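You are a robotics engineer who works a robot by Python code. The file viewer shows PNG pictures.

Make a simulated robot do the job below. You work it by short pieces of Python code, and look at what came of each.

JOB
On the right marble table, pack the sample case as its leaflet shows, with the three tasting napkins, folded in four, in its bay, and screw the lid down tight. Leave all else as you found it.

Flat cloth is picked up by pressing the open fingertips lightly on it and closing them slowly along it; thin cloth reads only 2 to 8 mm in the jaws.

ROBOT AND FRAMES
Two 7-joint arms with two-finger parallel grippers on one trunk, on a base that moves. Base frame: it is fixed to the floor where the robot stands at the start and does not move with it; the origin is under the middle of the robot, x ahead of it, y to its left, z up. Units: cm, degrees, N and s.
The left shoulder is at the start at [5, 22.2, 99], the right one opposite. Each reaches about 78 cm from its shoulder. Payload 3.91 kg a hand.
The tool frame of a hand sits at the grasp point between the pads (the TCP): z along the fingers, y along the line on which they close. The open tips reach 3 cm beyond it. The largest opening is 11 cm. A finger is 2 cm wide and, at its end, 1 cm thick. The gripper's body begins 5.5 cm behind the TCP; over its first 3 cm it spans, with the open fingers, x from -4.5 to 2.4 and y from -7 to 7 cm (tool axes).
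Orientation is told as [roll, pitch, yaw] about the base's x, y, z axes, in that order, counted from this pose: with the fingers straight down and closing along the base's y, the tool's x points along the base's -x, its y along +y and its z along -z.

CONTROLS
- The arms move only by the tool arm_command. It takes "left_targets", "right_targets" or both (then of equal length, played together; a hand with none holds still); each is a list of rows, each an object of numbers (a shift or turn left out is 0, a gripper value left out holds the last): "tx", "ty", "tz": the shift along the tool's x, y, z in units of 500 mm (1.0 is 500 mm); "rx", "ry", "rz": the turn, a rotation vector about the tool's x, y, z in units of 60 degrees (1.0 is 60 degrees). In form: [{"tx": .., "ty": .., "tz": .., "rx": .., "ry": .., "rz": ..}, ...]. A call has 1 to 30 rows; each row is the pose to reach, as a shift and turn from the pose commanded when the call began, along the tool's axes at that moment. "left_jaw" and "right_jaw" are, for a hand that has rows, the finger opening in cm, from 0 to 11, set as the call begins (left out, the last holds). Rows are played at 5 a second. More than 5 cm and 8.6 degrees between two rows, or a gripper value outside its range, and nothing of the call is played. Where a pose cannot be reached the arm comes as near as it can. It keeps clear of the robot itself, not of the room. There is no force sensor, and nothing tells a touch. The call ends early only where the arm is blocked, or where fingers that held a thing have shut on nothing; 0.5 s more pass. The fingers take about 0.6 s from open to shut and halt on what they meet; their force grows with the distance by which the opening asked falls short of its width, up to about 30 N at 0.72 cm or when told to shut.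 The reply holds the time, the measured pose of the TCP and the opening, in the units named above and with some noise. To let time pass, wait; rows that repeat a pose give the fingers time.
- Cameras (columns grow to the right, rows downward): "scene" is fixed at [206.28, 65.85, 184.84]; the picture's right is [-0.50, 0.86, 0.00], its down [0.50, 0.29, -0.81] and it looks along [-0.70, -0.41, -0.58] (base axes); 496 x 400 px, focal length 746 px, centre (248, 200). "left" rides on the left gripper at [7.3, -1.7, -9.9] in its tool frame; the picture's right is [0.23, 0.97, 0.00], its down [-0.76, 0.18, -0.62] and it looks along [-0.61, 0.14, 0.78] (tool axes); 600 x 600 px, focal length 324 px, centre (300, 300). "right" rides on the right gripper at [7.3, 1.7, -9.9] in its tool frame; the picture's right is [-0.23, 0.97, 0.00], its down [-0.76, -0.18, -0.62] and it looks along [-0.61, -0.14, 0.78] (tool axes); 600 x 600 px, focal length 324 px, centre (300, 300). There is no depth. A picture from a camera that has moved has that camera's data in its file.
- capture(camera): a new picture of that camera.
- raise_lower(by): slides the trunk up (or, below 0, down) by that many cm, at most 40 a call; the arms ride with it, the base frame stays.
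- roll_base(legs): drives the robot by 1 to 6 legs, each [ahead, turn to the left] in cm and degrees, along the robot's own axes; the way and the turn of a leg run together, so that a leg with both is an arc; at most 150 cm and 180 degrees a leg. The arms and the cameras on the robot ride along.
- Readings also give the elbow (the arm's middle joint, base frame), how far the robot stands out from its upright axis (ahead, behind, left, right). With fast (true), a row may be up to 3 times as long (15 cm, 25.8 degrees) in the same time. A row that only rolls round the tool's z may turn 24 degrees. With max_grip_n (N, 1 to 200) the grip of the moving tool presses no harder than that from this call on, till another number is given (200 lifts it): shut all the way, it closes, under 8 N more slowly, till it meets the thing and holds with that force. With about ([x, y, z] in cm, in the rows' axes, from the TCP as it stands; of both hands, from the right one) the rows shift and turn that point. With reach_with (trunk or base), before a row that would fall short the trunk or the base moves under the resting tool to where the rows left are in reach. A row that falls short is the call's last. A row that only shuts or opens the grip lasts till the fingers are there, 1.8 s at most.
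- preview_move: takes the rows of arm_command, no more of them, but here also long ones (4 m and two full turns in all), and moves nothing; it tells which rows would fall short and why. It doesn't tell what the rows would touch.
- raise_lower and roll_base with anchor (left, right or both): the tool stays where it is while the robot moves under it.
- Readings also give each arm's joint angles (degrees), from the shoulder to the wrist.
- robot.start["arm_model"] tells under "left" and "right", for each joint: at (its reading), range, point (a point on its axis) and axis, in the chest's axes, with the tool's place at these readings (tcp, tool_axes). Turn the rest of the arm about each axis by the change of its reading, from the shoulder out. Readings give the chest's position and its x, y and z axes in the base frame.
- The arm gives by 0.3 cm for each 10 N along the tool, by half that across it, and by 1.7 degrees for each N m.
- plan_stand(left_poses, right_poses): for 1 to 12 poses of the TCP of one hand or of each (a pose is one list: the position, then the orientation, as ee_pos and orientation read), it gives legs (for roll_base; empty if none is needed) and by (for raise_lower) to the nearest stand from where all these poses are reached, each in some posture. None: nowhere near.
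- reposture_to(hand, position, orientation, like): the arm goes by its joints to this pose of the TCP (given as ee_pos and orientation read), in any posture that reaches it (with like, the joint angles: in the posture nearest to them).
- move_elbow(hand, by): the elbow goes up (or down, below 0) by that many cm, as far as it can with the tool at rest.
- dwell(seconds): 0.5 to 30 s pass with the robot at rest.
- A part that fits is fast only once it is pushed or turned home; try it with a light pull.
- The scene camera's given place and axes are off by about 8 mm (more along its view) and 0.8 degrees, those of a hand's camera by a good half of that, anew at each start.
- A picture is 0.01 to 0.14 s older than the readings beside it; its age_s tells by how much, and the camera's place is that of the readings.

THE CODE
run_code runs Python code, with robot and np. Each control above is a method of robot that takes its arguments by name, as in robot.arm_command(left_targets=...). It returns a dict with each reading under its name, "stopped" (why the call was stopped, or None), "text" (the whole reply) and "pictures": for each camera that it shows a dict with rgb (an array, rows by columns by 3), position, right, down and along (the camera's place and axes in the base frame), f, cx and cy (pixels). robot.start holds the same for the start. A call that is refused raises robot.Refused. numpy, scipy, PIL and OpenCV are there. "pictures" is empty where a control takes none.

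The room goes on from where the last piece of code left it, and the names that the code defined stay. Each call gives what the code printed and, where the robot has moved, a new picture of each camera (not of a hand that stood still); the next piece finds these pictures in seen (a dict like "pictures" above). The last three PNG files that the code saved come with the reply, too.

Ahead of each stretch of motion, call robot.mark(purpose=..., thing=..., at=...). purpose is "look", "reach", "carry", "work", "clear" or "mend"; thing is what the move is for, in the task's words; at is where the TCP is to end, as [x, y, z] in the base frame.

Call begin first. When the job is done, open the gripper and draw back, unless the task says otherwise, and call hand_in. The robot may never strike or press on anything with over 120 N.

Request:
begin()

```text
The code runs in /workdir/runs/start0.
time: 0.0
left_ee_pos: [39.65, 18.94, 99.02]
left_orientation: [0.1, -0.1, 0.0]
left_grip_width: 11.02
left_joint angles: [129.1, 44.7, -103.4, 102.9, -60.2, 98.4, -122.9]
left_elbow: [22.8, 41.8, 112.8]
right_ee_pos: [35.87, -18.33, 100.36]
right_orientation: [0.1, 0.2, 0.3]
right_grip_width: 11.02
right_joint angles: [136.5, 46.1, -106.3, 109.1, -54.3, 97.3, -119.6]
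right_elbow: [20.6, -42.3, 114.6]
trunk travel left (down, up): [-23.2, 25.1]
robot x, y, heading: [0.16, -0.11, 0.1]
stands out: [44.0, 29.0, 48.0, 49.0]
chest position: [-0.0, -0.0, 98.98]
chest axes: [[1.0, 0.0, 0.0], [0.0, 1.0, 0.0], [0.0, 0.0, 1.0]]
at 0 s; pictures: scene, right, left
```

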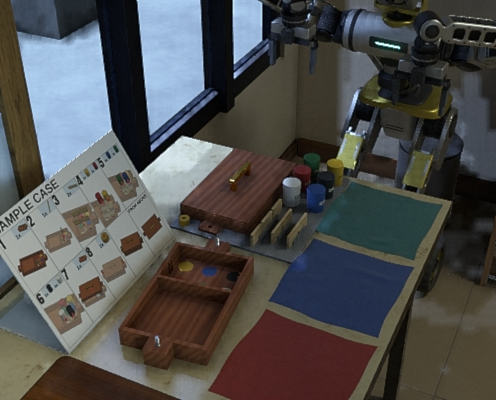

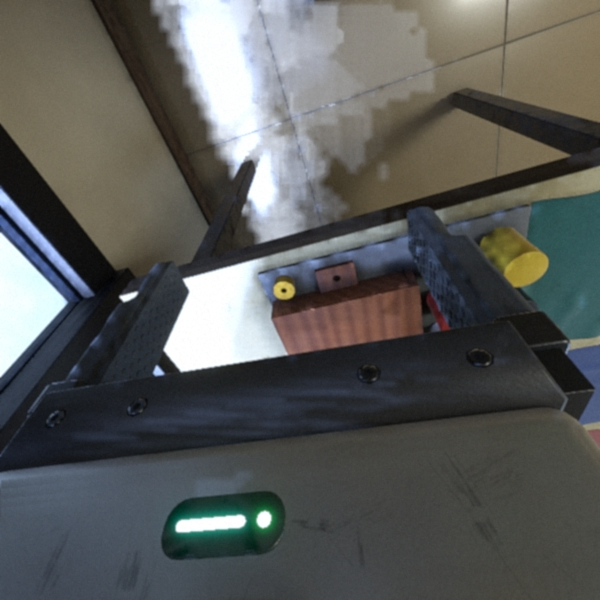

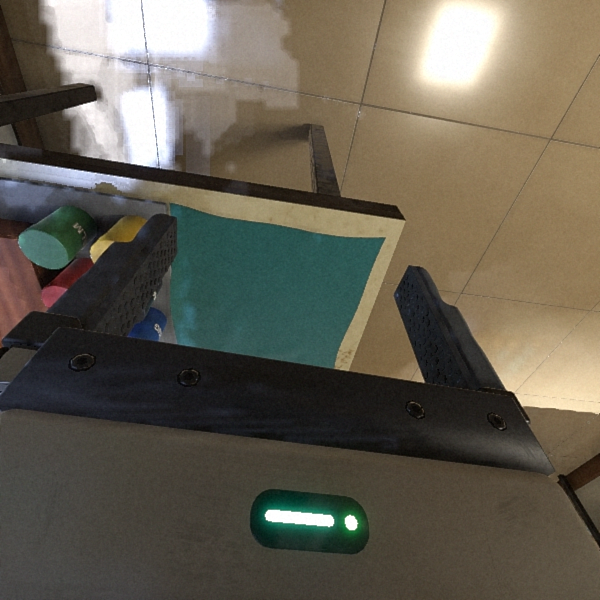

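```python
from PIL import Image
import cv2, json
print(robot.start.keys())
for k,v in robot.start.items():
    if k not in ('pictures','text'): print(k, v)
P=robot.start['pictures']
for k in P:
    print(k,{a:b for a,b in P[k].items() if a!='rgb'})
ims=[robot.capture(camera='scene')['pictures']['scene']['rgb'].astype(float) for i in range(12)]
sc=np.mean(ims,0)
def up(im,box,s,name,gamma=1.0):
    x0,y0,x1,y1=box
    a=np.clip(im[y0:y1,x0:x1]/255.,0,1)**gamma*255
    a=cv2.resize(a.astype(np.float32),None,fx=s,fy=s,interpolation=cv2.INTER_CUBIC)
    Image.fromarray(np.clip(a,0,255).astype(np.uint8)).save(name)
up(sc,(0,110,200,370),5,'a.png',0.8)
up(sc,(100,120,400,400),4,'b.png',0.7)
up(sc,(0,0,496,400),2.5,'c.png',0.7)
```

```text
dict_keys(['stopped', 'text', 'time', 'left_ee_pos', 'left_orientation', 'left_grip_width', 'left_joint angles', 'left_elbow', 'right_ee_pos', 'right_orientation', 'right_grip_width', 'right_joint angles', 'right_elbow', 'trunk travel left (down, up)', 'robot x, y, heading', 'stands out', 'chest position', 'chest axes', 'pictures', 'arm_model'])
stopped None
time 0.0
left_ee_pos [39.65, 18.94, 99.02]
left_orientation [0.1, -0.1, 0.0]
left_grip_width 11.02
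left_joint angles [129.1, 44.7, -103.4, 102.9, -60.2, 98.4, -122.9]
left_elbow [22.8, 41.8, 112.8]
right_ee_pos [35.87, -18.33, 100.36]
right_orientation [0.1, 0.2, 0.3]
right_grip_width 11.02
right_joint angles [136.5, 46.1, -106.3, 109.1, -54.3, 97.3, -119.6]
right_elbow [20.6, -42.3, 114.6]
trunk travel left (down, up) [-23.2, 25.1]
robot x, y, heading [0.16, -0.11, 0.1]
stands out [44.0, 29.0, 48.0, 49.0]
chest position [-0.0, -0.0, 98.98]
chest axes [[1.0, 0.0, 0.0], [0.0, 1.0, 0.0], [0.0, 0.0, 1.0]]
arm_model {'left': {'at': [129.11, 44.72, -103.37, 102.88, -60.23, 98.39, -122.92], 'range': [[-66.0, 170.0], [-23.0, 147.0], [-147.0, 147.0], [2.0, 144.0], [-164.0, 164.0], [-115.0, 115.0], [-172.0, 172.0]], 'point': [[5.0, 15.78, 0.0], [5.0, 22.22, 0.0], [9.92, 28.51, 4.0], [22.76, 41.78, 13.85], [29.09, 35.19, 16.18], [39.61, 18.92, 19.04], [39.62, 18.92, 13.54]], 'axis': [[0.0, -1.0, 0.0], [-0.6308, 0.0, 0.7759], [-0.5514, -0.7036, -0.4483], [0.4874, 0.1644, -0.8575], [-0.5371, 0.8308, -0.1461], [0.8396, 0.5432, 0.0024], [-0.0021, -0.0011, 1.0]], 'slides': [False, False, False, False, False, False, False], 'tcp': [39.65, 18.94, 0.04], 'tool_axes': [[-1.0, 0.0004, -0.0021], [0.0004, 1.0, 0.0011], [0.0021, 0.0011, -1.0]]}, 'right': {'at': [136.46, 46.08, -106.3, 109.09, -54.32, 97.29, -119.62], 'range': [[-66.0, 170.0], [-23.0, 147.0], [-147.0, 147.0], [2.0, 144.0], [-164.0, 164.0], [-115.0, 115.0], [-172.0, 172.0]], 'point': [[5.0, -15.78, 0.0], [5.0, -22.22, 0.0], [9.27, -28.66, 4.49], [20.58, -42.33, 15.58], [26.41, -35.29, 17.9], [35.93, -18.35, 20.37], [35.91, -18.35, 14.87]], 'axis': [[0.0, -1.0, 0.0], [0.7249, 0.0, -0.6888], [0.4778, -0.7203, 0.5028], [-0.5564, 0.1947, 0.8077], [0.4861, 0.8647, 0.1264], [-0.8719, 0.4897, 0.0034], [-0.0032, 0.0013, -1.0]], 'slides':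 [False, False, False, False, False, False, False], 'tcp': [35.87, -18.33, 1.37], 'tool_axes': [[-1.0, -0.0053, 0.0032], [-0.0052, 1.0, 0.0013], [-0.0032, 0.0013, -1.0]]}}
scene {'position': array([206.28,  65.85, 184.84]), 'right': array([-0.5031,  0.8642,  0.    ]), 'down': array([ 0.5021,  0.2923, -0.8139]), 'along': array([-0.7034, -0.4095, -0.581 ]), 'f': 746.4, 'cx': 248.0, 'cy': 200.0, 'age_s': 0.024}
right {'position': array([ 28.51, -16.69, 110.4 ]), 'right': array([0.2227, 0.9749, 0.0011]), 'down': array([ 0.7639, -0.1753,  0.621 ]), 'along': array([ 0.6056, -0.1374, -0.7838]), 'f': 323.6, 'cx': 300.0, 'cy': 300.0, 'age_s': 0.038}
left {'position': array([ 32.29,  17.21, 108.93]), 'right': array([-0.2264,  0.974 ,  0.001 ]), 'down': array([0.76  , 0.176 , 0.6257]), 'along': array([ 0.6092,  0.1424, -0.7801]), 'f': 323.6, 'cx': 300.0, 'cy': 300.0, 'age_s': 0.028}
at 0 s; pictures: a.png, b.png, c.png
```

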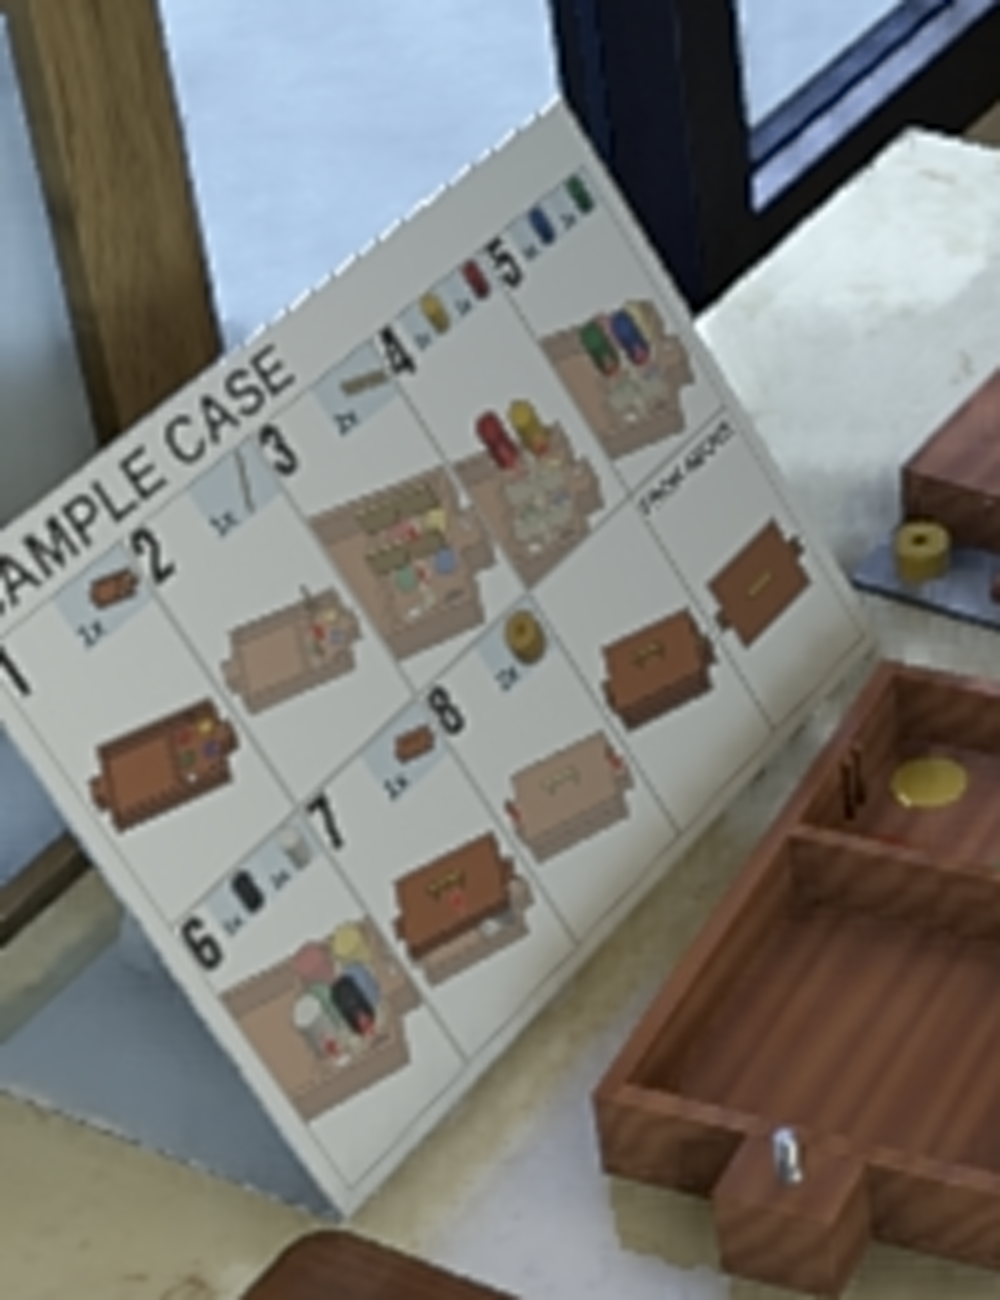

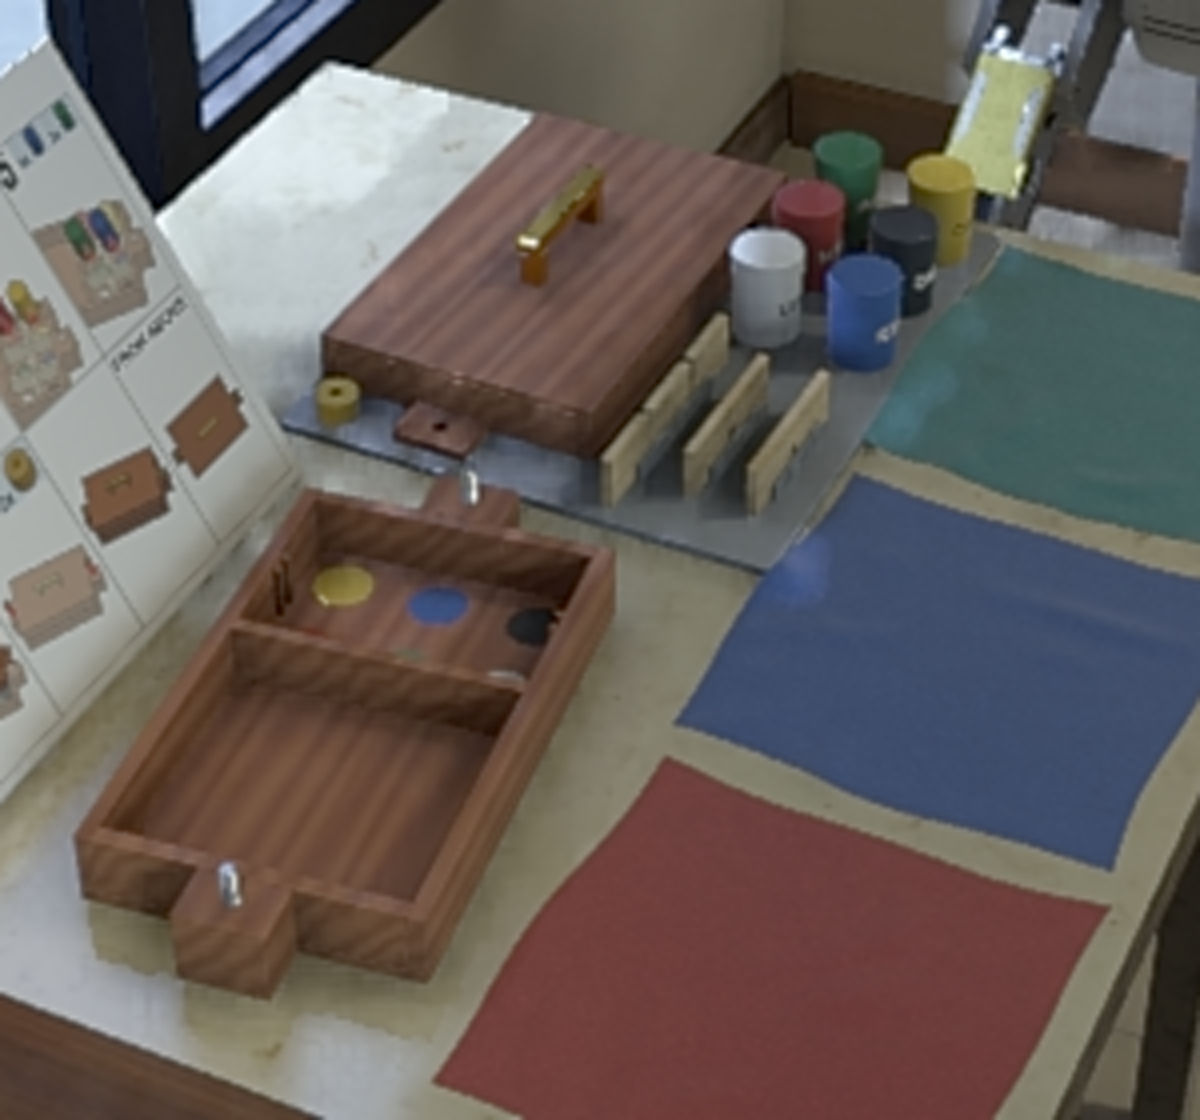

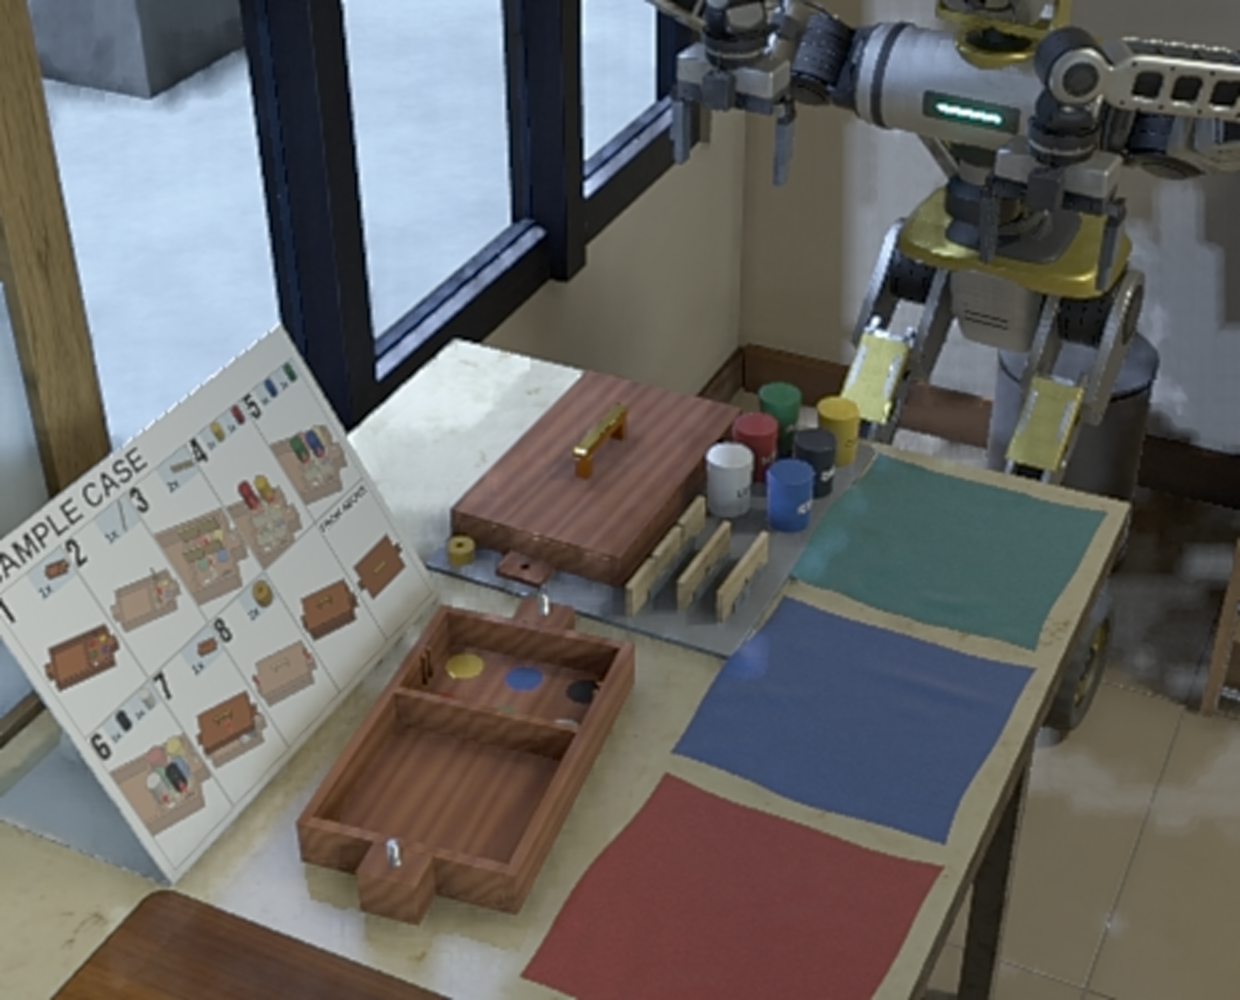

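```python
def ray(c,u,v):
    d=np.array(c['along'])+np.array(c['right'])*(u-c['cx'])/c['f']+np.array(c['down'])*(v-c['cy'])/c['f']
    return np.array(c['position'],float),d/np.linalg.norm(d)
def onz(c,u,v,z):
    o,d=ray(c,u,v); return o+d*(z-o[2])/d[2]
def proj(c,p):
    q=np.array(p,float)-c['position']; z=q@c['along']
    return np.stack([c['cx']+c['f']*(q@c['right'])/z, c['cy']+c['f']*(q@c['down'])/z],-1)
def tri(*obs):
    A=np.zeros((3,3));b=np.zeros(3)
    R=[ray(*o) for o in obs]
    for o,d in R:
        M=np.eye(3)-np.outer(d,d);A+=M;b+=M@o
    p=np.linalg.solve(A,b)
    return p.round(2),[round(float(np.linalg.norm(np.cross(p-o,d))),2) for o,d in R]
S=P['scene'];L0=P['left'];R0=P['right']
def avg(cam,n=8):
    ps=[robot.capture(camera=cam)['pictures'][cam] for i in range(n)]
    c=dict(ps[-1]); c['rgb']=np.mean([p['rgb'].astype(float) for p in ps],0)
    for k in ('position','right','down','along'): c[k]=np.mean([p[k] for p in ps],0)
    return c
L0=avg('left');R0=avg('right')
print('table corner',tri((S,452,202),(L0,403,220)))
print('green napkin corner',tri((S,442.5,205.5),(L0,385,238)))
print('green napkin corner2',tri((S,351,180.5),(L0,170,204),(R0,530,204)))
print('yellow top',tri((S,335.3,164),(R0,526,268)))
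print('green top',tri((S,312,158.5),(L0,42,249)))
up(np.rot90(L0['rgb'],2),(150,200,600,500),2.5,'a.png',0.7)
up(np.rot90(R0['rgb'],2),(0,200,450,450),2.5,'b.png',0.7)
```

```text
table corner (array([45.63, 32.83, 73.24]), [0.01, 0.01])
green napkin corner (array([48.33, 31.42, 73.34]), [0.21, 0.21])
green napkin corner2 (array([49.45,  6.41, 73.34]), [0.17, 0.38, 0.39])
yellow top (array([53.5 ,  3.45, 79.72]), [0.24, 0.24])
green top (array([54.09, -3.77, 79.96]), [0.66, 0.66])
at 0 s; pictures: a.png, b.png
```

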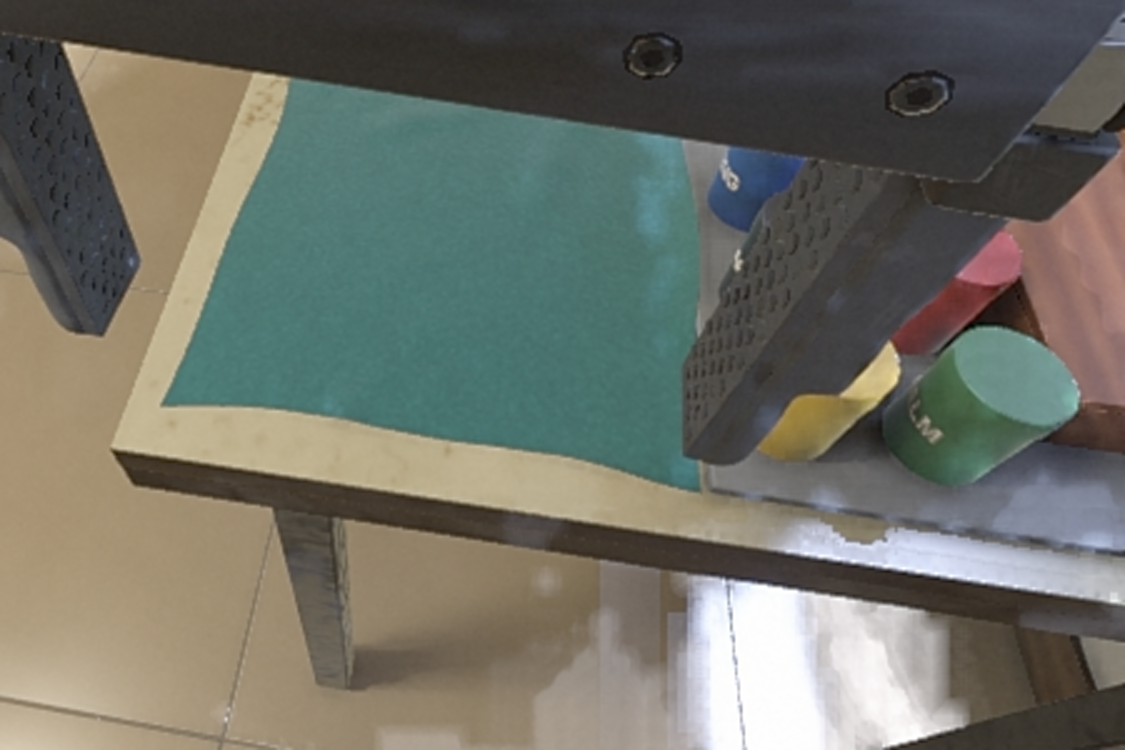

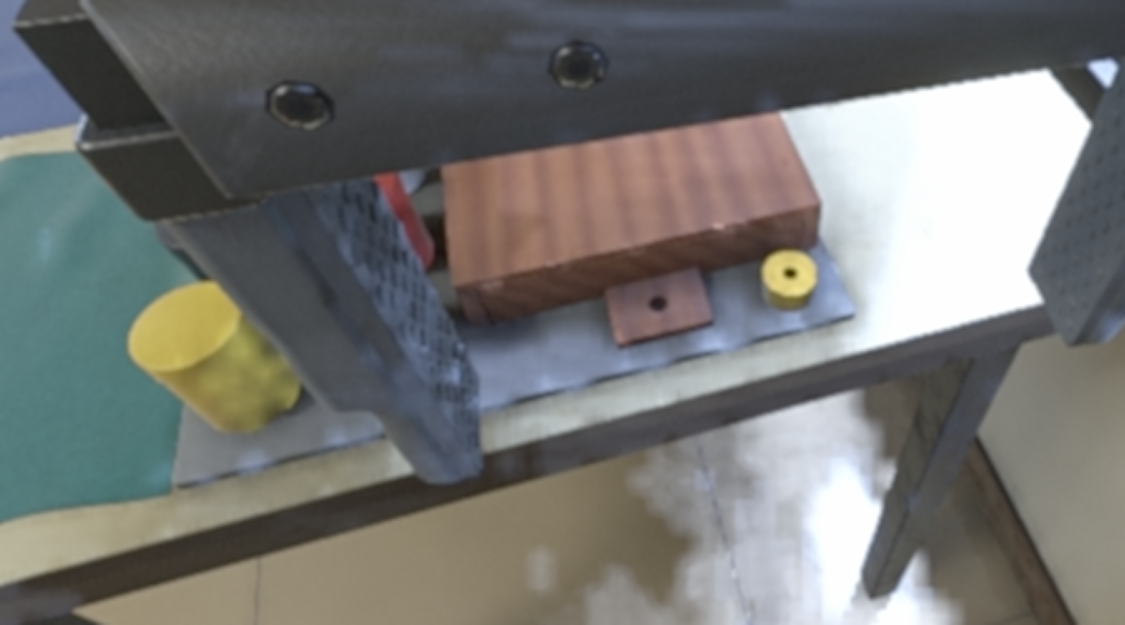

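```python
S=avg('scene',24)
ZT=73.3
def ortho(c,z,x0,x1,y0,y1,s=10,name=None,gamma=0.7,grid=10):
    # image: right = -x ... viewed as from +y side: columns = x descending, rows = y ascending
    xs=np.arange(x1,x0,-1/s); ys=np.arange(y0,y1,1/s)
    X,Y=np.meshgrid(xs,ys)
    uv=proj(c,np.stack([X,Y,np.full_like(X,z)],-1)).astype(np.float32)
    im=cv2.remap(c['rgb'].astype(np.float32),uv[...,0]-0.5,uv[...,1]-0.5,cv2.INTER_CUBIC)
    im=(np.clip(im/255,0,1)**gamma*255).astype(np.uint8).copy()
    if grid:
        for x in np.arange(np.ceil(x0/grid)*grid,x1,grid):
            u=int(round((x1-x)*s)); ov=im.copy(); cv2.line(ov,(u,0),(u,im.shape[0]),(0,255,255),1); im=cv2.addWeighted(im,.65,ov,.35,0); cv2.putText(im,'%g'%x,(u+2,12),0,0.45,(255,255,0),1)
        for y in np.arange(np.ceil(y0/grid)*grid,y1,grid):
            v=int(round((y-y0)*s)); ov=im.copy(); cv2.line(ov,(0,v),(im.shape[1],v),(0,255,255),1); im=cv2.addWeighted(im,.65,ov,.35,0); cv2.putText(im,'%g'%y,(2,v-2),0,0.45,(255,255,0),1)
    if name: Image.fromarray(im).save(name)
    return im
ortho(S,ZT,30,160,-60,60,10,'a.png')
# leaflet
src=np.float32([[-22,232],[112,129.5],[176,237.5],[68.5,353]])
dst=np.float32([[0,0],[1400,0],[1400,900],[0,900]])
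H=cv2.getPerspectiveTransform(src,dst)
w=cv2.warpPerspective(S['rgb'].astype(np.float32),H,(1400,900),flags=cv2.INTER_LANCZOS4)
Image.fromarray(np.clip(w*1.4,0,255).astype(np.uint8)).save('b.png')
ortho(S,ZT+4.5,30,160,-60,60,10,'c.png')
```

```text
at 0 s; pictures: a.png, b.png, c.png
```

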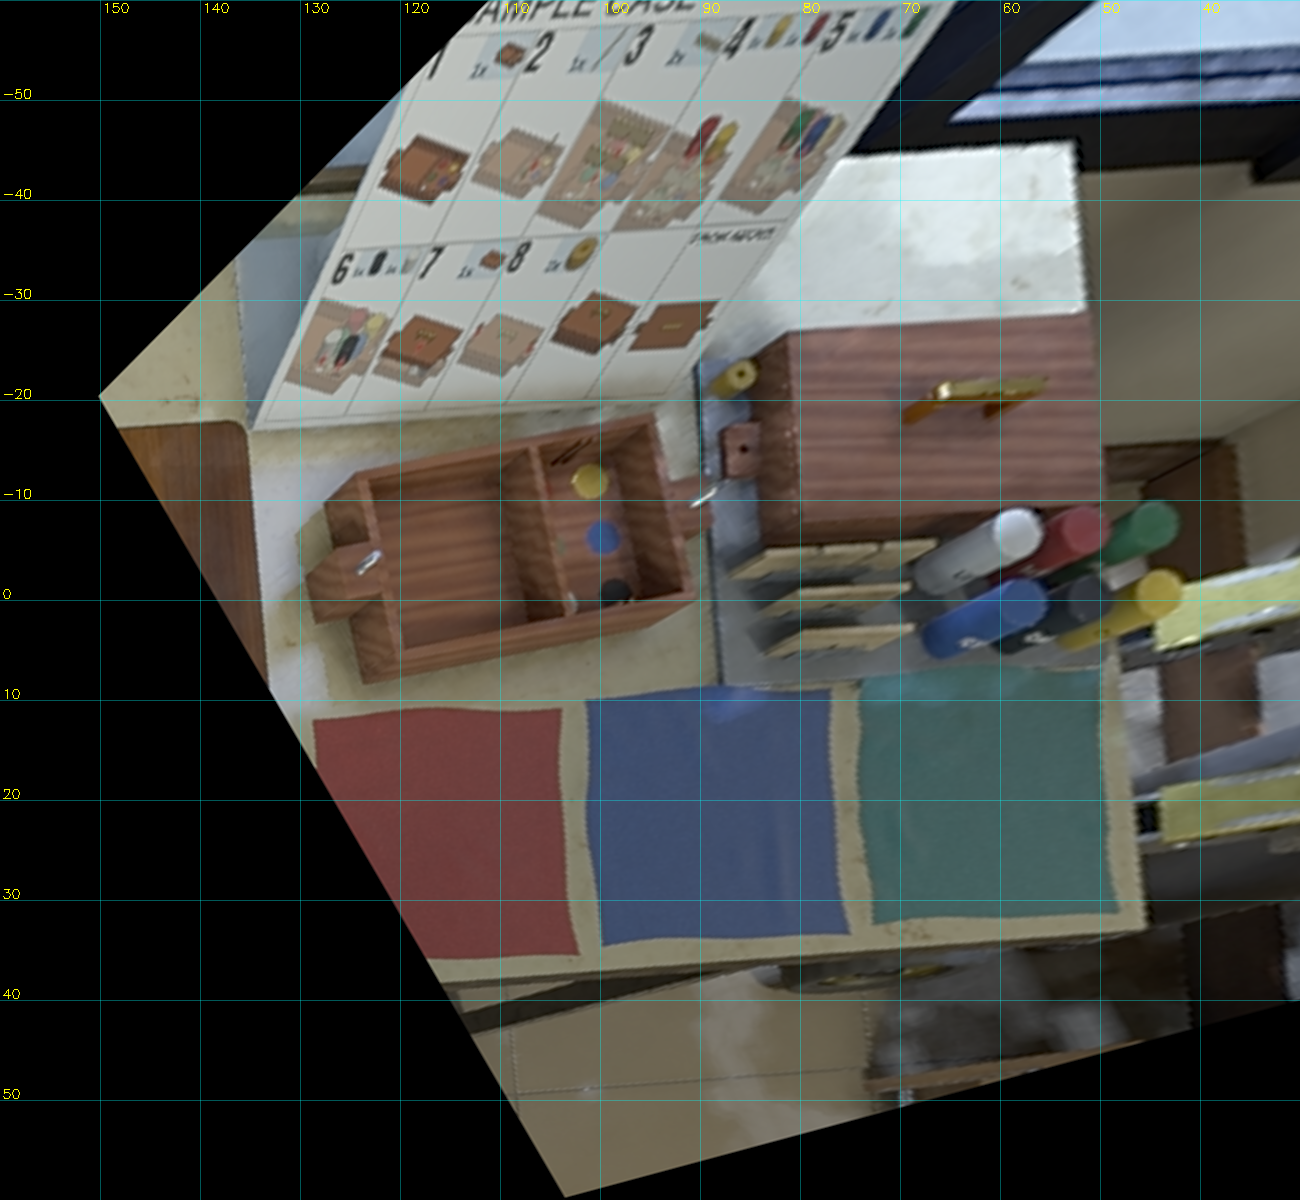

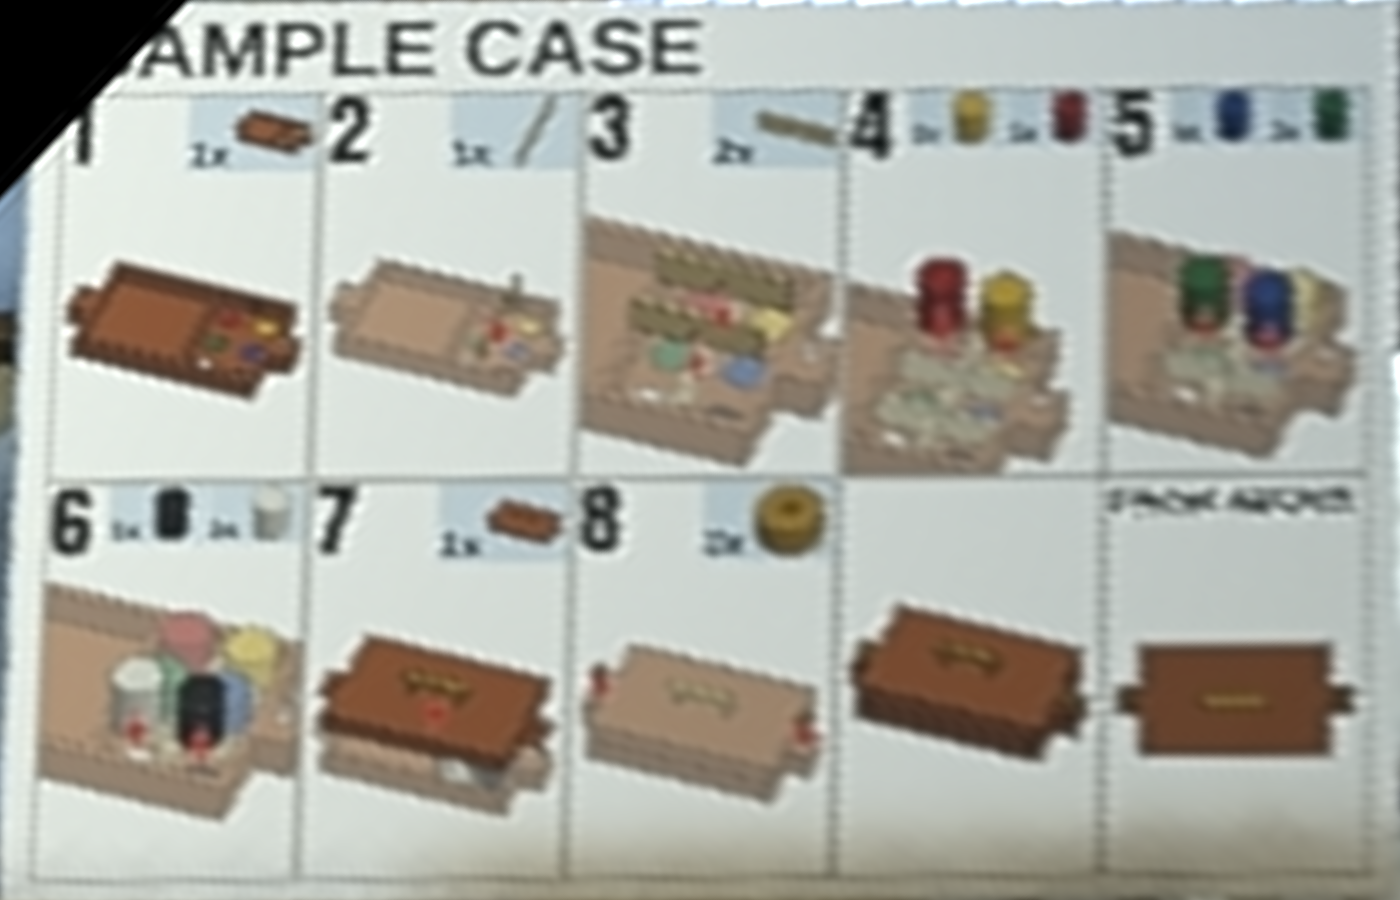

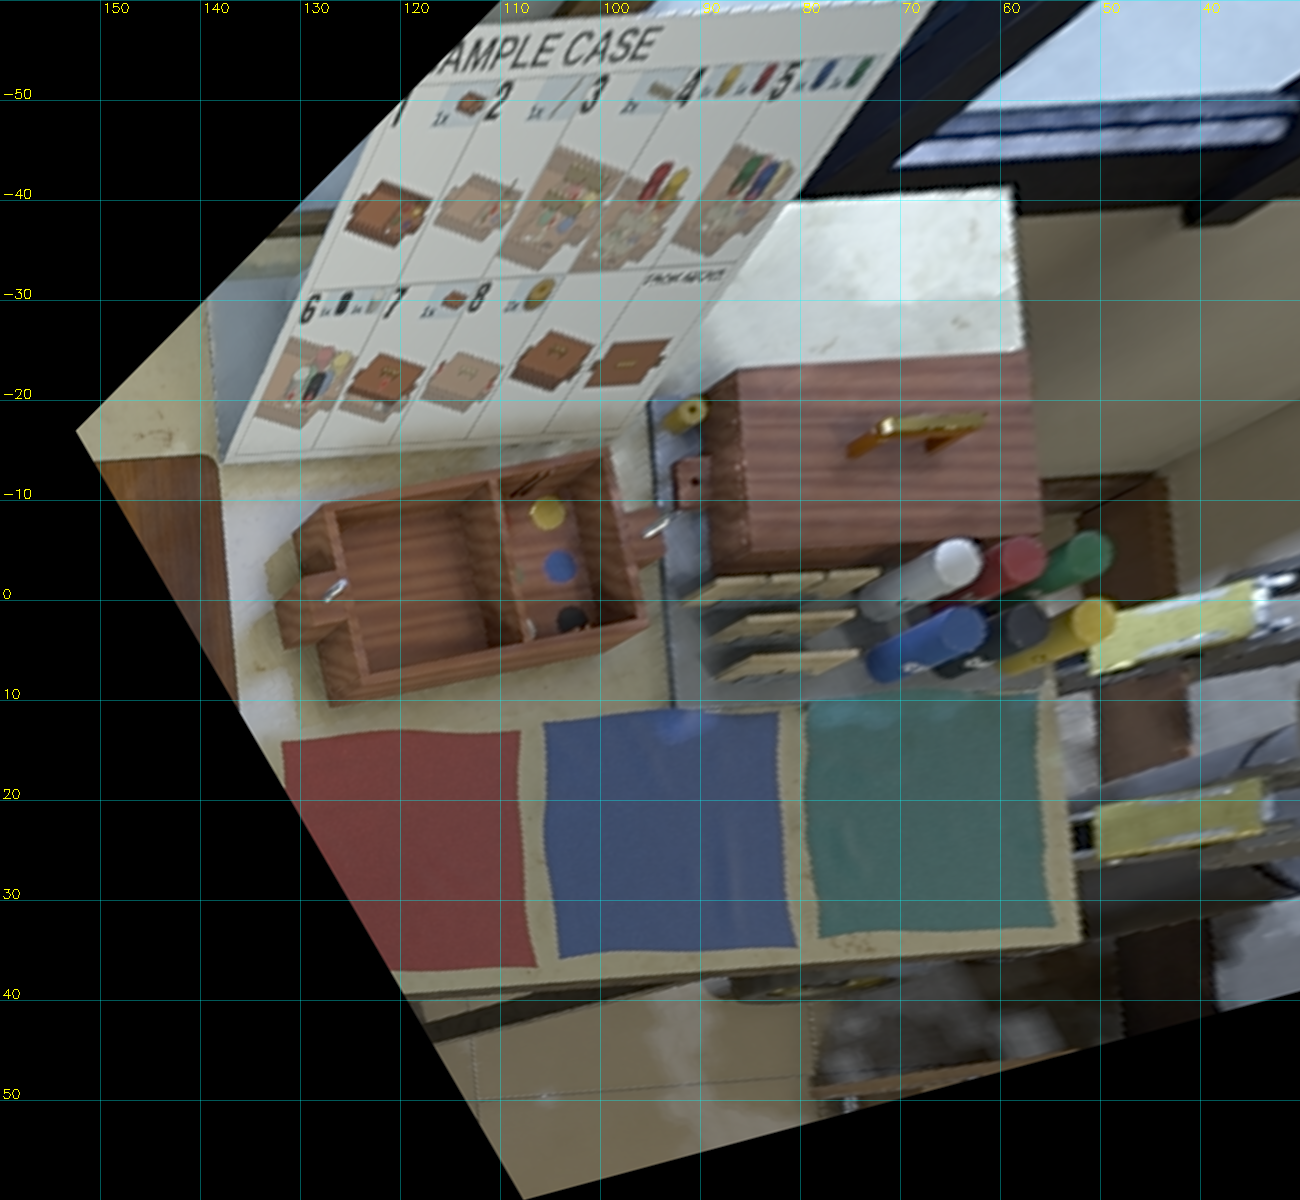

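```python
up(S['rgb'],(260,0,496,310),4,'a.png',0.5)
ortho(L0,0,-20,200,-60,200,4,'b.png',0.6,20)
ortho(S,0,-80,100,-80,80,6,'c.png',0.5,20)
print(robot.start['text'])
for p in [[70,-16,84],[103,-3,80]]:
    print(robot.plan_stand(right_poses=[p+[0,0,-90]]))
```

```text
time: 0.0
left_ee_pos: [39.65, 18.94, 99.02]
left_orientation: [0.1, -0.1, 0.0]
left_grip_width: 11.02
left_joint angles: [129.1, 44.7, -103.4, 102.9, -60.2, 98.4, -122.9]
left_elbow: [22.8, 41.8, 112.8]
right_ee_pos: [35.87, -18.33, 100.36]
right_orientation: [0.1, 0.2, 0.3]
right_grip_width: 11.02
right_joint angles: [136.5, 46.1, -106.3, 109.1, -54.3, 97.3, -119.6]
right_elbow: [20.6, -42.3, 114.6]
trunk travel left (down, up): [-23.2, 25.1]
robot x, y, heading: [0.16, -0.11, 0.1]
stands out: [44.0, 29.0, 48.0, 49.0]
chest position: [-0.0, -0.0, 98.98]
chest axes: [[1.0, 0.0, 0.0], [0.0, 1.0, 0.0], [0.0, 0.0, 1.0]]
{'stopped': None, 'text': 'legs: [[22.5, 0.0]]\nby: 0.0', 'legs': [[22.5, 0.0]], 'by': 0.0, 'pictures': {}}
{'stopped': None, 'text': 'legs: [[0.0, 38.7], [96.05, 0.0], [0.0, -38.7]]\nby: 0.0', 'legs': [[0.0, 38.7], [96.05, 0.0], [0.0, -38.7]], 'by': 0.0, 'pictures': {}}
at 0 s; pictures: scene, a.png, b.png, c.png
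```

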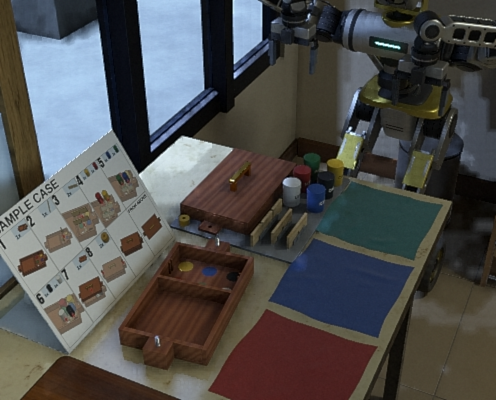

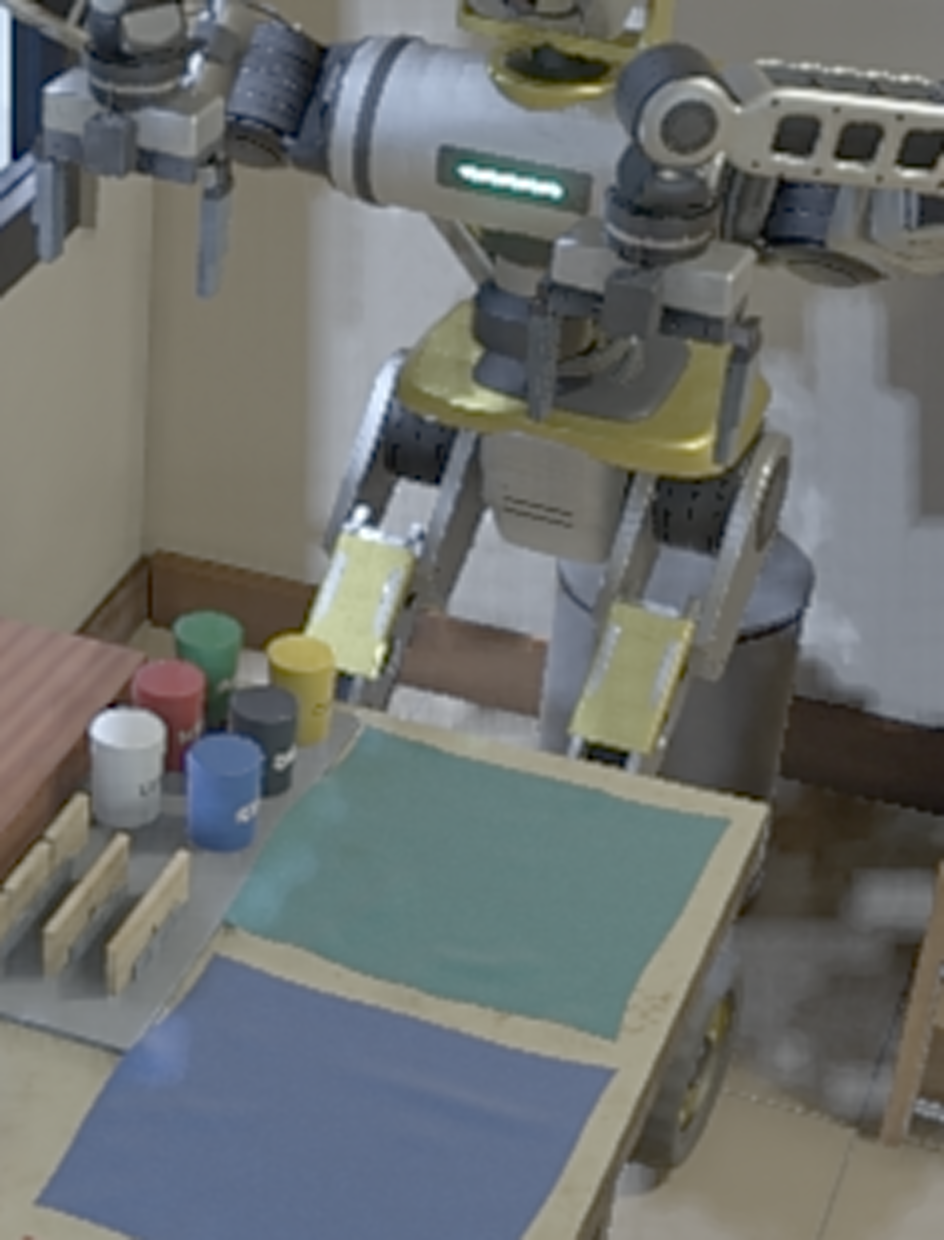

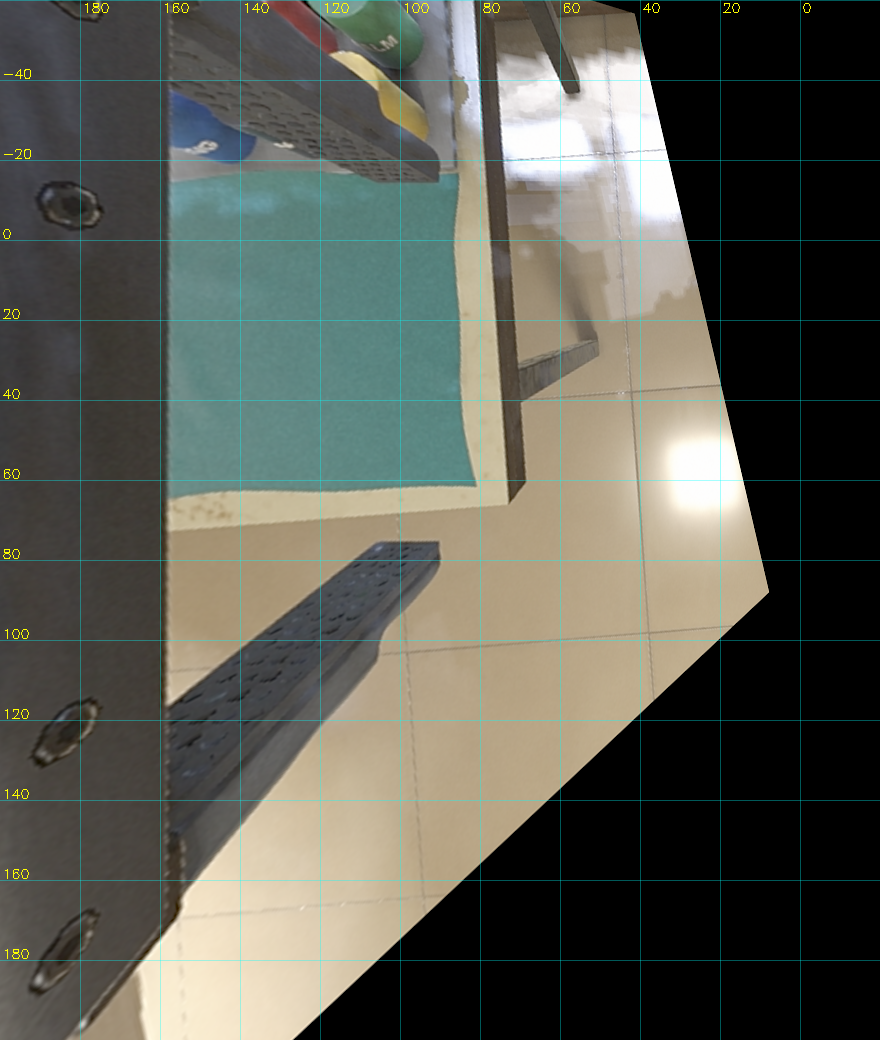

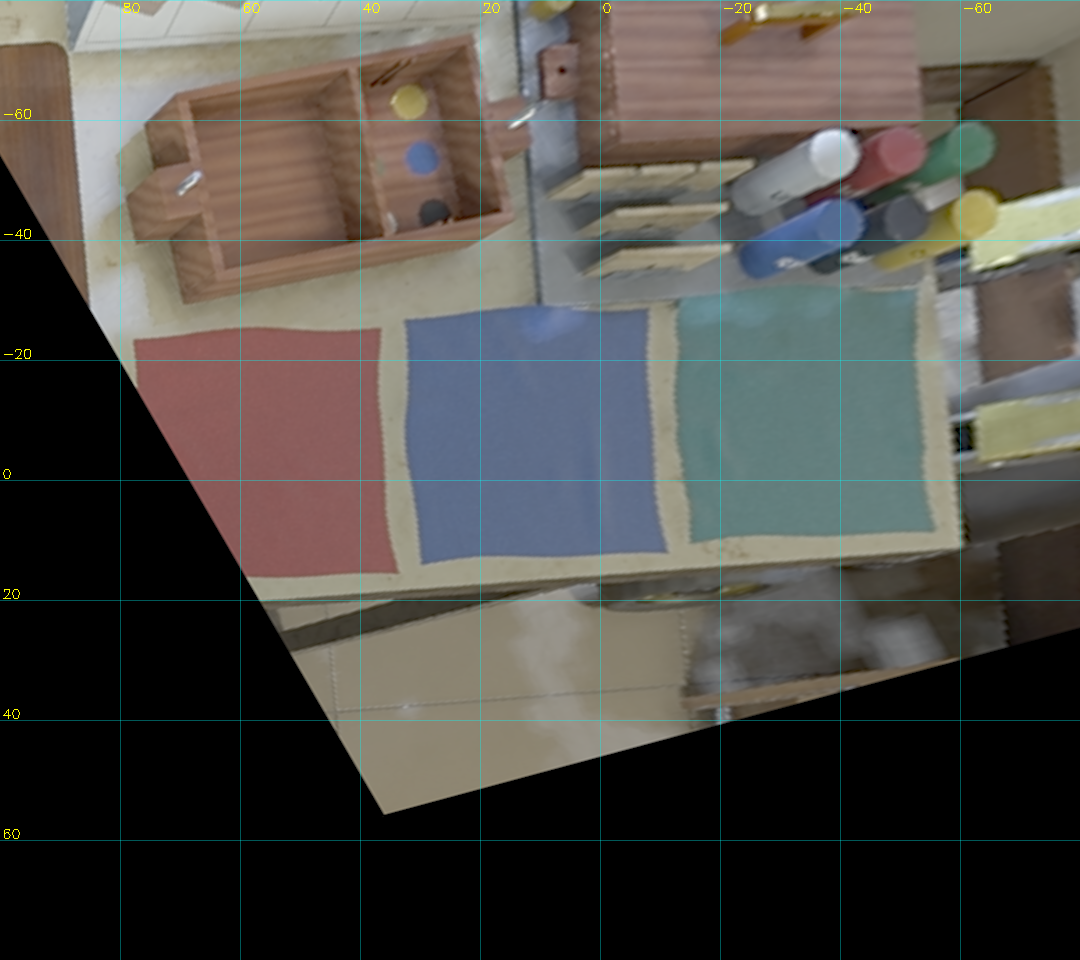

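```python
TH=np.radians(4.6); E0=np.array([45.6,32.8]); EU=np.array([np.cos(TH),np.sin(TH)]); EN=np.array([-np.sin(TH),np.cos(TH)])
def endpose(legs,st=(0,0,0)):
    x,y,h=st
    for a,t in legs:
        for i in range(100):
            h+=t/200; x+=a/100*np.cos(np.radians(h)); y+=a/100*np.sin(np.radians(h)); h+=t/200
    return np.array([x,y,h])
def ps(l=None,r=None,st=(0,0,0)):
    kw={}
    if l: kw['left_poses']=l
    if r: kw['right_poses']=r
    try:
        o=robot.plan_stand(**kw)
    except Exception as e:
        print('ref',e); return
    if o.get('legs') is None: print(o['text']); return
    e=endpose(o['legs'],st); print(e.round(1),'by',o['by'],'edge dist',round(float((e[:2]-E0)@EN),1))
ps(r=[[54,-4,80,0,0,-90],[101,-9,80,0,0,-90],[70,-15.5,83,0,0,-90],[112,-2.5,88,0,0,-90]])
ps(r=[[54,-4,80,0,0,-90],[101,-9,80,0,0,-90]])
ps(l=[[101,-9,80,0,0,-90]],r=[[60,0,80,0,0,-90]])
ps(l=[[101,-3,80,0,0,-90]],r=[[70,0,80,0,0,-90]])
ps(l=[[101,3,80,0,0,-90]],r=[[70,3,80,0,0,-90]])
ps(l=[[101,9,77,0,0,-90],[101,33,77,0,0,-90]],r=[[77,9,77,0,0,-90],[77,33,77,0,0,-90]])
ps(r=[[88,-22,77,0,0,-90]])
ps(l=[[88,-22,77,0,0,-90]])
ps(r=[[53,-25,77,0,0,0]])
ps(r=[[101,-12,80,0,0,-90]])
ps(r=[[101,-15,80,0,0,-90]])
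ps(r=[[101,-18,80,0,0,-90]])
```

```text
[75.  52.5 -0. ] by -20.0 edge dist 17.3
[75.  52.5 -0. ] by -20.0 edge dist 17.3
legs: None
by: None
[ 82.5  52.5 -90. ] by 0.0 edge dist 16.7
[ 82.5  52.5 -90. ] by 0.0 edge dist 16.7
[ 90.  60. -90.] by 0.0 edge dist 23.6
[30.  -7.5 15. ] by 0.0 edge dist -38.9
[ 22.5 -15.  -60. ] by 0.0 edge dist -45.8
[7.5 0.  0. ] by 0.0 edge dist -29.6
[90. 60.  0.] by 0.0 edge dist 23.6
[ 30. -15.  90.] by -20.0 edge dist -46.4
[ 30. -15.  90.] by -20.0 edge dist -46.4
at 0 s; pictures: scene
```

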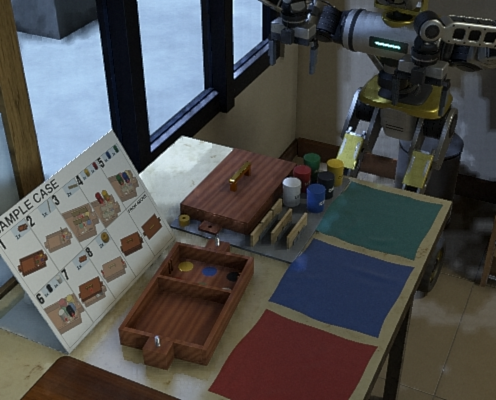

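```python
from scipy.optimize import least_squares
from scipy.spatial.transform import Rotation as Rot
def sym(pr,pl):
    f=lambda p: np.r_[proj(S,[p[0],-p[1],p[2]])-pr,proj(S,[p[0],p[1],p[2]])-pl]
    r=least_squares(f,[0,10,70]); return r.x.round(1),r.fun.round(1)
c4=lambda u,v:np.array([260+u/4,v/4])
print('hip front',sym(c4(412,408),c4(690,472)))
print('knee top inner',sym(c4(415,553),c4(615,603)),'outer',sym(c4(345,535),c4(692,622)))
print('shin plate low',sym(c4(378,675),c4(575,728)))
print('chest led',sym(c4(440,148),c4(592,178)))
print('belly',sym(c4(490,525),c4(600,560)))
AM=robot.start['arm_model']
def fk(hand,q,full=False):
    m=AM[hand]; R=np.eye(3); t=np.zeros(3); pts=[]
    for i in range(7):
        p=np.array(m['point'][i]); a=np.array(m['axis'][i]); a=a/np.linalg.norm(a)
        pts.append(R@p+t)
        Ri=Rot.from_rotvec(a*np.radians(q[i]-m['at'][i])).as_matrix()
        t=t+R@(p-Ri@p); R=R@Ri
    T=np.array(m['tool_axes']).T
    if full: return R@np.array(m['tcp'])+t,R@T,pts
    return R@np.array(m['tcp'])+t,R@T
RD=np.diag([-1.,1,-1])
def ori2R(o): return Rot.from_euler('xyz',o,degrees=True).as_matrix()@RD
def R2ori(R): return Rot.from_matrix(R@RD).as_euler('xyz',degrees=True)
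print(R2ori(fk('right',AM['right']['at'])[1]),R2ori(fk('left',AM['left']['at'])[1]))
def ik(hand,p,R,stand,q0=None):
    x,y,h,z=stand; Rb=Rot.from_euler('z',h,degrees=True).as_matrix()
    pl=Rb.T@(np.array(p,float)-[x,y,z]); Rl=Rb.T@R
    rg=np.array(AM[hand]['range']); q0=np.array(AM[hand]['at'] if q0 is None else q0,float)
    def f(q):
        a,b=fk(hand,q); return np.r_[a-pl,Rot.from_matrix(b@Rl.T).as_rotvec()*30,(q-q0)*0.002]
    r=least_squares(f,np.clip(q0,rg[:,0]+2.1,rg[:,1]-2.1),bounds=(rg[:,0]+2,rg[:,1]-2),max_nfev=60)
    return r.x.round(0),round(float(np.linalg.norm(r.fun[:6])),2)
for h in ('left','right'):
    for yaw in (-150,-90,-45,0,45,90,150):
        print(h,yaw,ik(h,[50,10 if h=='left' else -10,80],ori2R([0,0,yaw]),(0,0,0,99)))
```

```text
hip front (array([-2.9, 11.8, 68.1]), array([ 0.2, -0.9, -0.2,  0.8]))
knee top inner (array([ 1.5,  8.7, 57.3]), array([ 0.2, -0.7, -0.2,  0.6])) outer (array([ 1.4, 15. , 57.3]), array([ 0.3, -1.1, -0.3,  1.1]))
shin plate low (array([ 7.5,  8.6, 48.6]), array([ 0.2, -0.7, -0.2,  0.6]))
chest led (array([13.2,  5.7, 98. ]), array([ 0.1, -0.4, -0.1,  0.4]))
belly (array([-5.5,  4.9, 57. ]), array([-0.2,  0.6,  0.2, -0.6]))
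[0.07496931 0.18314952 0.300919  ] [ 0.06304939 -0.12030827 -0.02298447]
left -150 (array([ 139.,   -6., -145.,  129., -126.,   25., -170.]), 21.64)
left -90 (array([ 125.,   13., -141.,  112.,  -90.,   41., -170.]), 12.7)
left -45 (array([ 103.,   23., -109.,   83.,  -77.,   78., -169.]), 0.0)
left 0 (array([ 104.,   23., -111.,   83.,  -75.,   77., -125.]), 0.0)
left 45 (array([ 106.,   22., -115.,   83.,  -72.,   74.,  -80.]), 0.0)
left 90 (array([ 110.,   20., -120.,   83.,  -68.,   71.,  -37.]), 0.0)
left 150 (array([ 119.,   14., -136.,   83.,  -53.,   61.,   17.]), 0.0)
right -150 (array([ 121.,   11., -141.,   83.,  -47.,   58.,   14.]), 0.0)
right -90 (array([ 113.,   18., -126.,   83.,  -62.,   67.,  -38.]), 0.0)
right -45 (array([ 110.,   20., -120.,   83.,  -68.,   71.,  -81.]), 0.0)
right 0 (array([ 107.,   22., -116.,   83.,  -71.,   74., -125.]), 0.0)
right 45 (array([ 105.,   23., -113.,   83.,  -74.,   76., -170.]), 0.0)
right 90 (array([ 125.,   13., -141.,  112.,  -90.,   41., -170.]), 12.7)
right 150 (array([ 139.,   -6., -145.,  129., -126.,   25., -170.]), 21.63)
at 0 s; pictures: none, as the robot has not moved
```

```python
print('thigh outer top',sym(c4(395,357),c4(778,437)))
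print('cab corner',onz(S,*c4(886,1143),0),onz(S,*c4(905,1146),0))
print('leg',onz(L0,309,124,0),onz(L0,324,126,0))
for y in (20,22,24):
    o,d=ray(S,*c4(712,1060)); print('wheel',o+d*(y-o[1])/d[1])
def ik_el(hand,p,R,stand,ey):
    x,y,h,z=stand; Rb=Rot.from_euler('z',h,degrees=True).as_matrix()
    pl=Rb.T@(np.array(p,float)-[x,y,z]); Rl=Rb.T@R
    rg=np.array(AM[hand]['range']); q0=np.array(AM[hand]['at'],float)
    def f(q):
        a,b,pts=fk(hand,q,True); return np.r_[(a-pl)*10,Rot.from_matrix(b@Rl.T).as_rotvec()*300,(q-q0)*0.002,(pts[3][1]-ey)*0.1]
    r=least_squares(f,q0,bounds=(rg[:,0]+4,rg[:,1]-4))
    return r.x.round(0),round(float(np.linalg.norm(r.fun[:6])),2),fk(hand,r.x,True)[2][3].round(1)
for p in ([40,19,99],[45,12,99],[50,8,99],[52,5,99],[55,8,99],[45,5,99]):
    print(p,ik_el('left',p,ori2R([0,0,0]),(0,0,0,99),20))
```

```text
thigh outer top (array([-10.2,  16.5,  68.7]), array([ 0.5, -1.9, -0.4,  1.8]))
cab corner [-13.80099633  36.92055773   0.        ] [-14.27270079  38.5412746    0.        ]
leg [50.71954041 24.38196555  0.        ] [50.21851787 28.91821506  0.        ]
wheel [-13.87279638  20.           2.65737924]
wheel [-4.26962097 22.         10.60427654]
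wheel [ 5.33355445 24.         18.55117385]
[40, 19, 99] (array([ 156.,   30., -143.,  102.,  -38.,   78., -141.]), 0.02, array([17.1, 35.9, 23.6]))
[45, 12, 99] (array([ 149.,   13., -143.,   86.,  -29.,   76., -144.]), 0.01, array([21.5, 27.9, 24.2]))
[50, 8, 99] (array([ 140.,    3., -143.,   68.,  -25.,   81., -147.]), 0.0, array([25.4, 22.8, 21.8]))
[52, 5, 99] (array([ 134.,   -1., -139.,   56.,  -27.,   85., -146.]), 0.0, array([27.5, 20.2, 19.5]))
[55, 8, 99] (array([ 130.,   -1., -143.,   47.,  -27.,   89., -153.]), 0.0, array([28.9, 20.3, 17.7]))
[45, 5, 99] (array([ 148.,    1., -143.,   80.,  -20.,   75., -143.]), 0.0, array([22.1, 21.7, 24.5]))
at 0 s; pictures: none, as the robot has not moved
```

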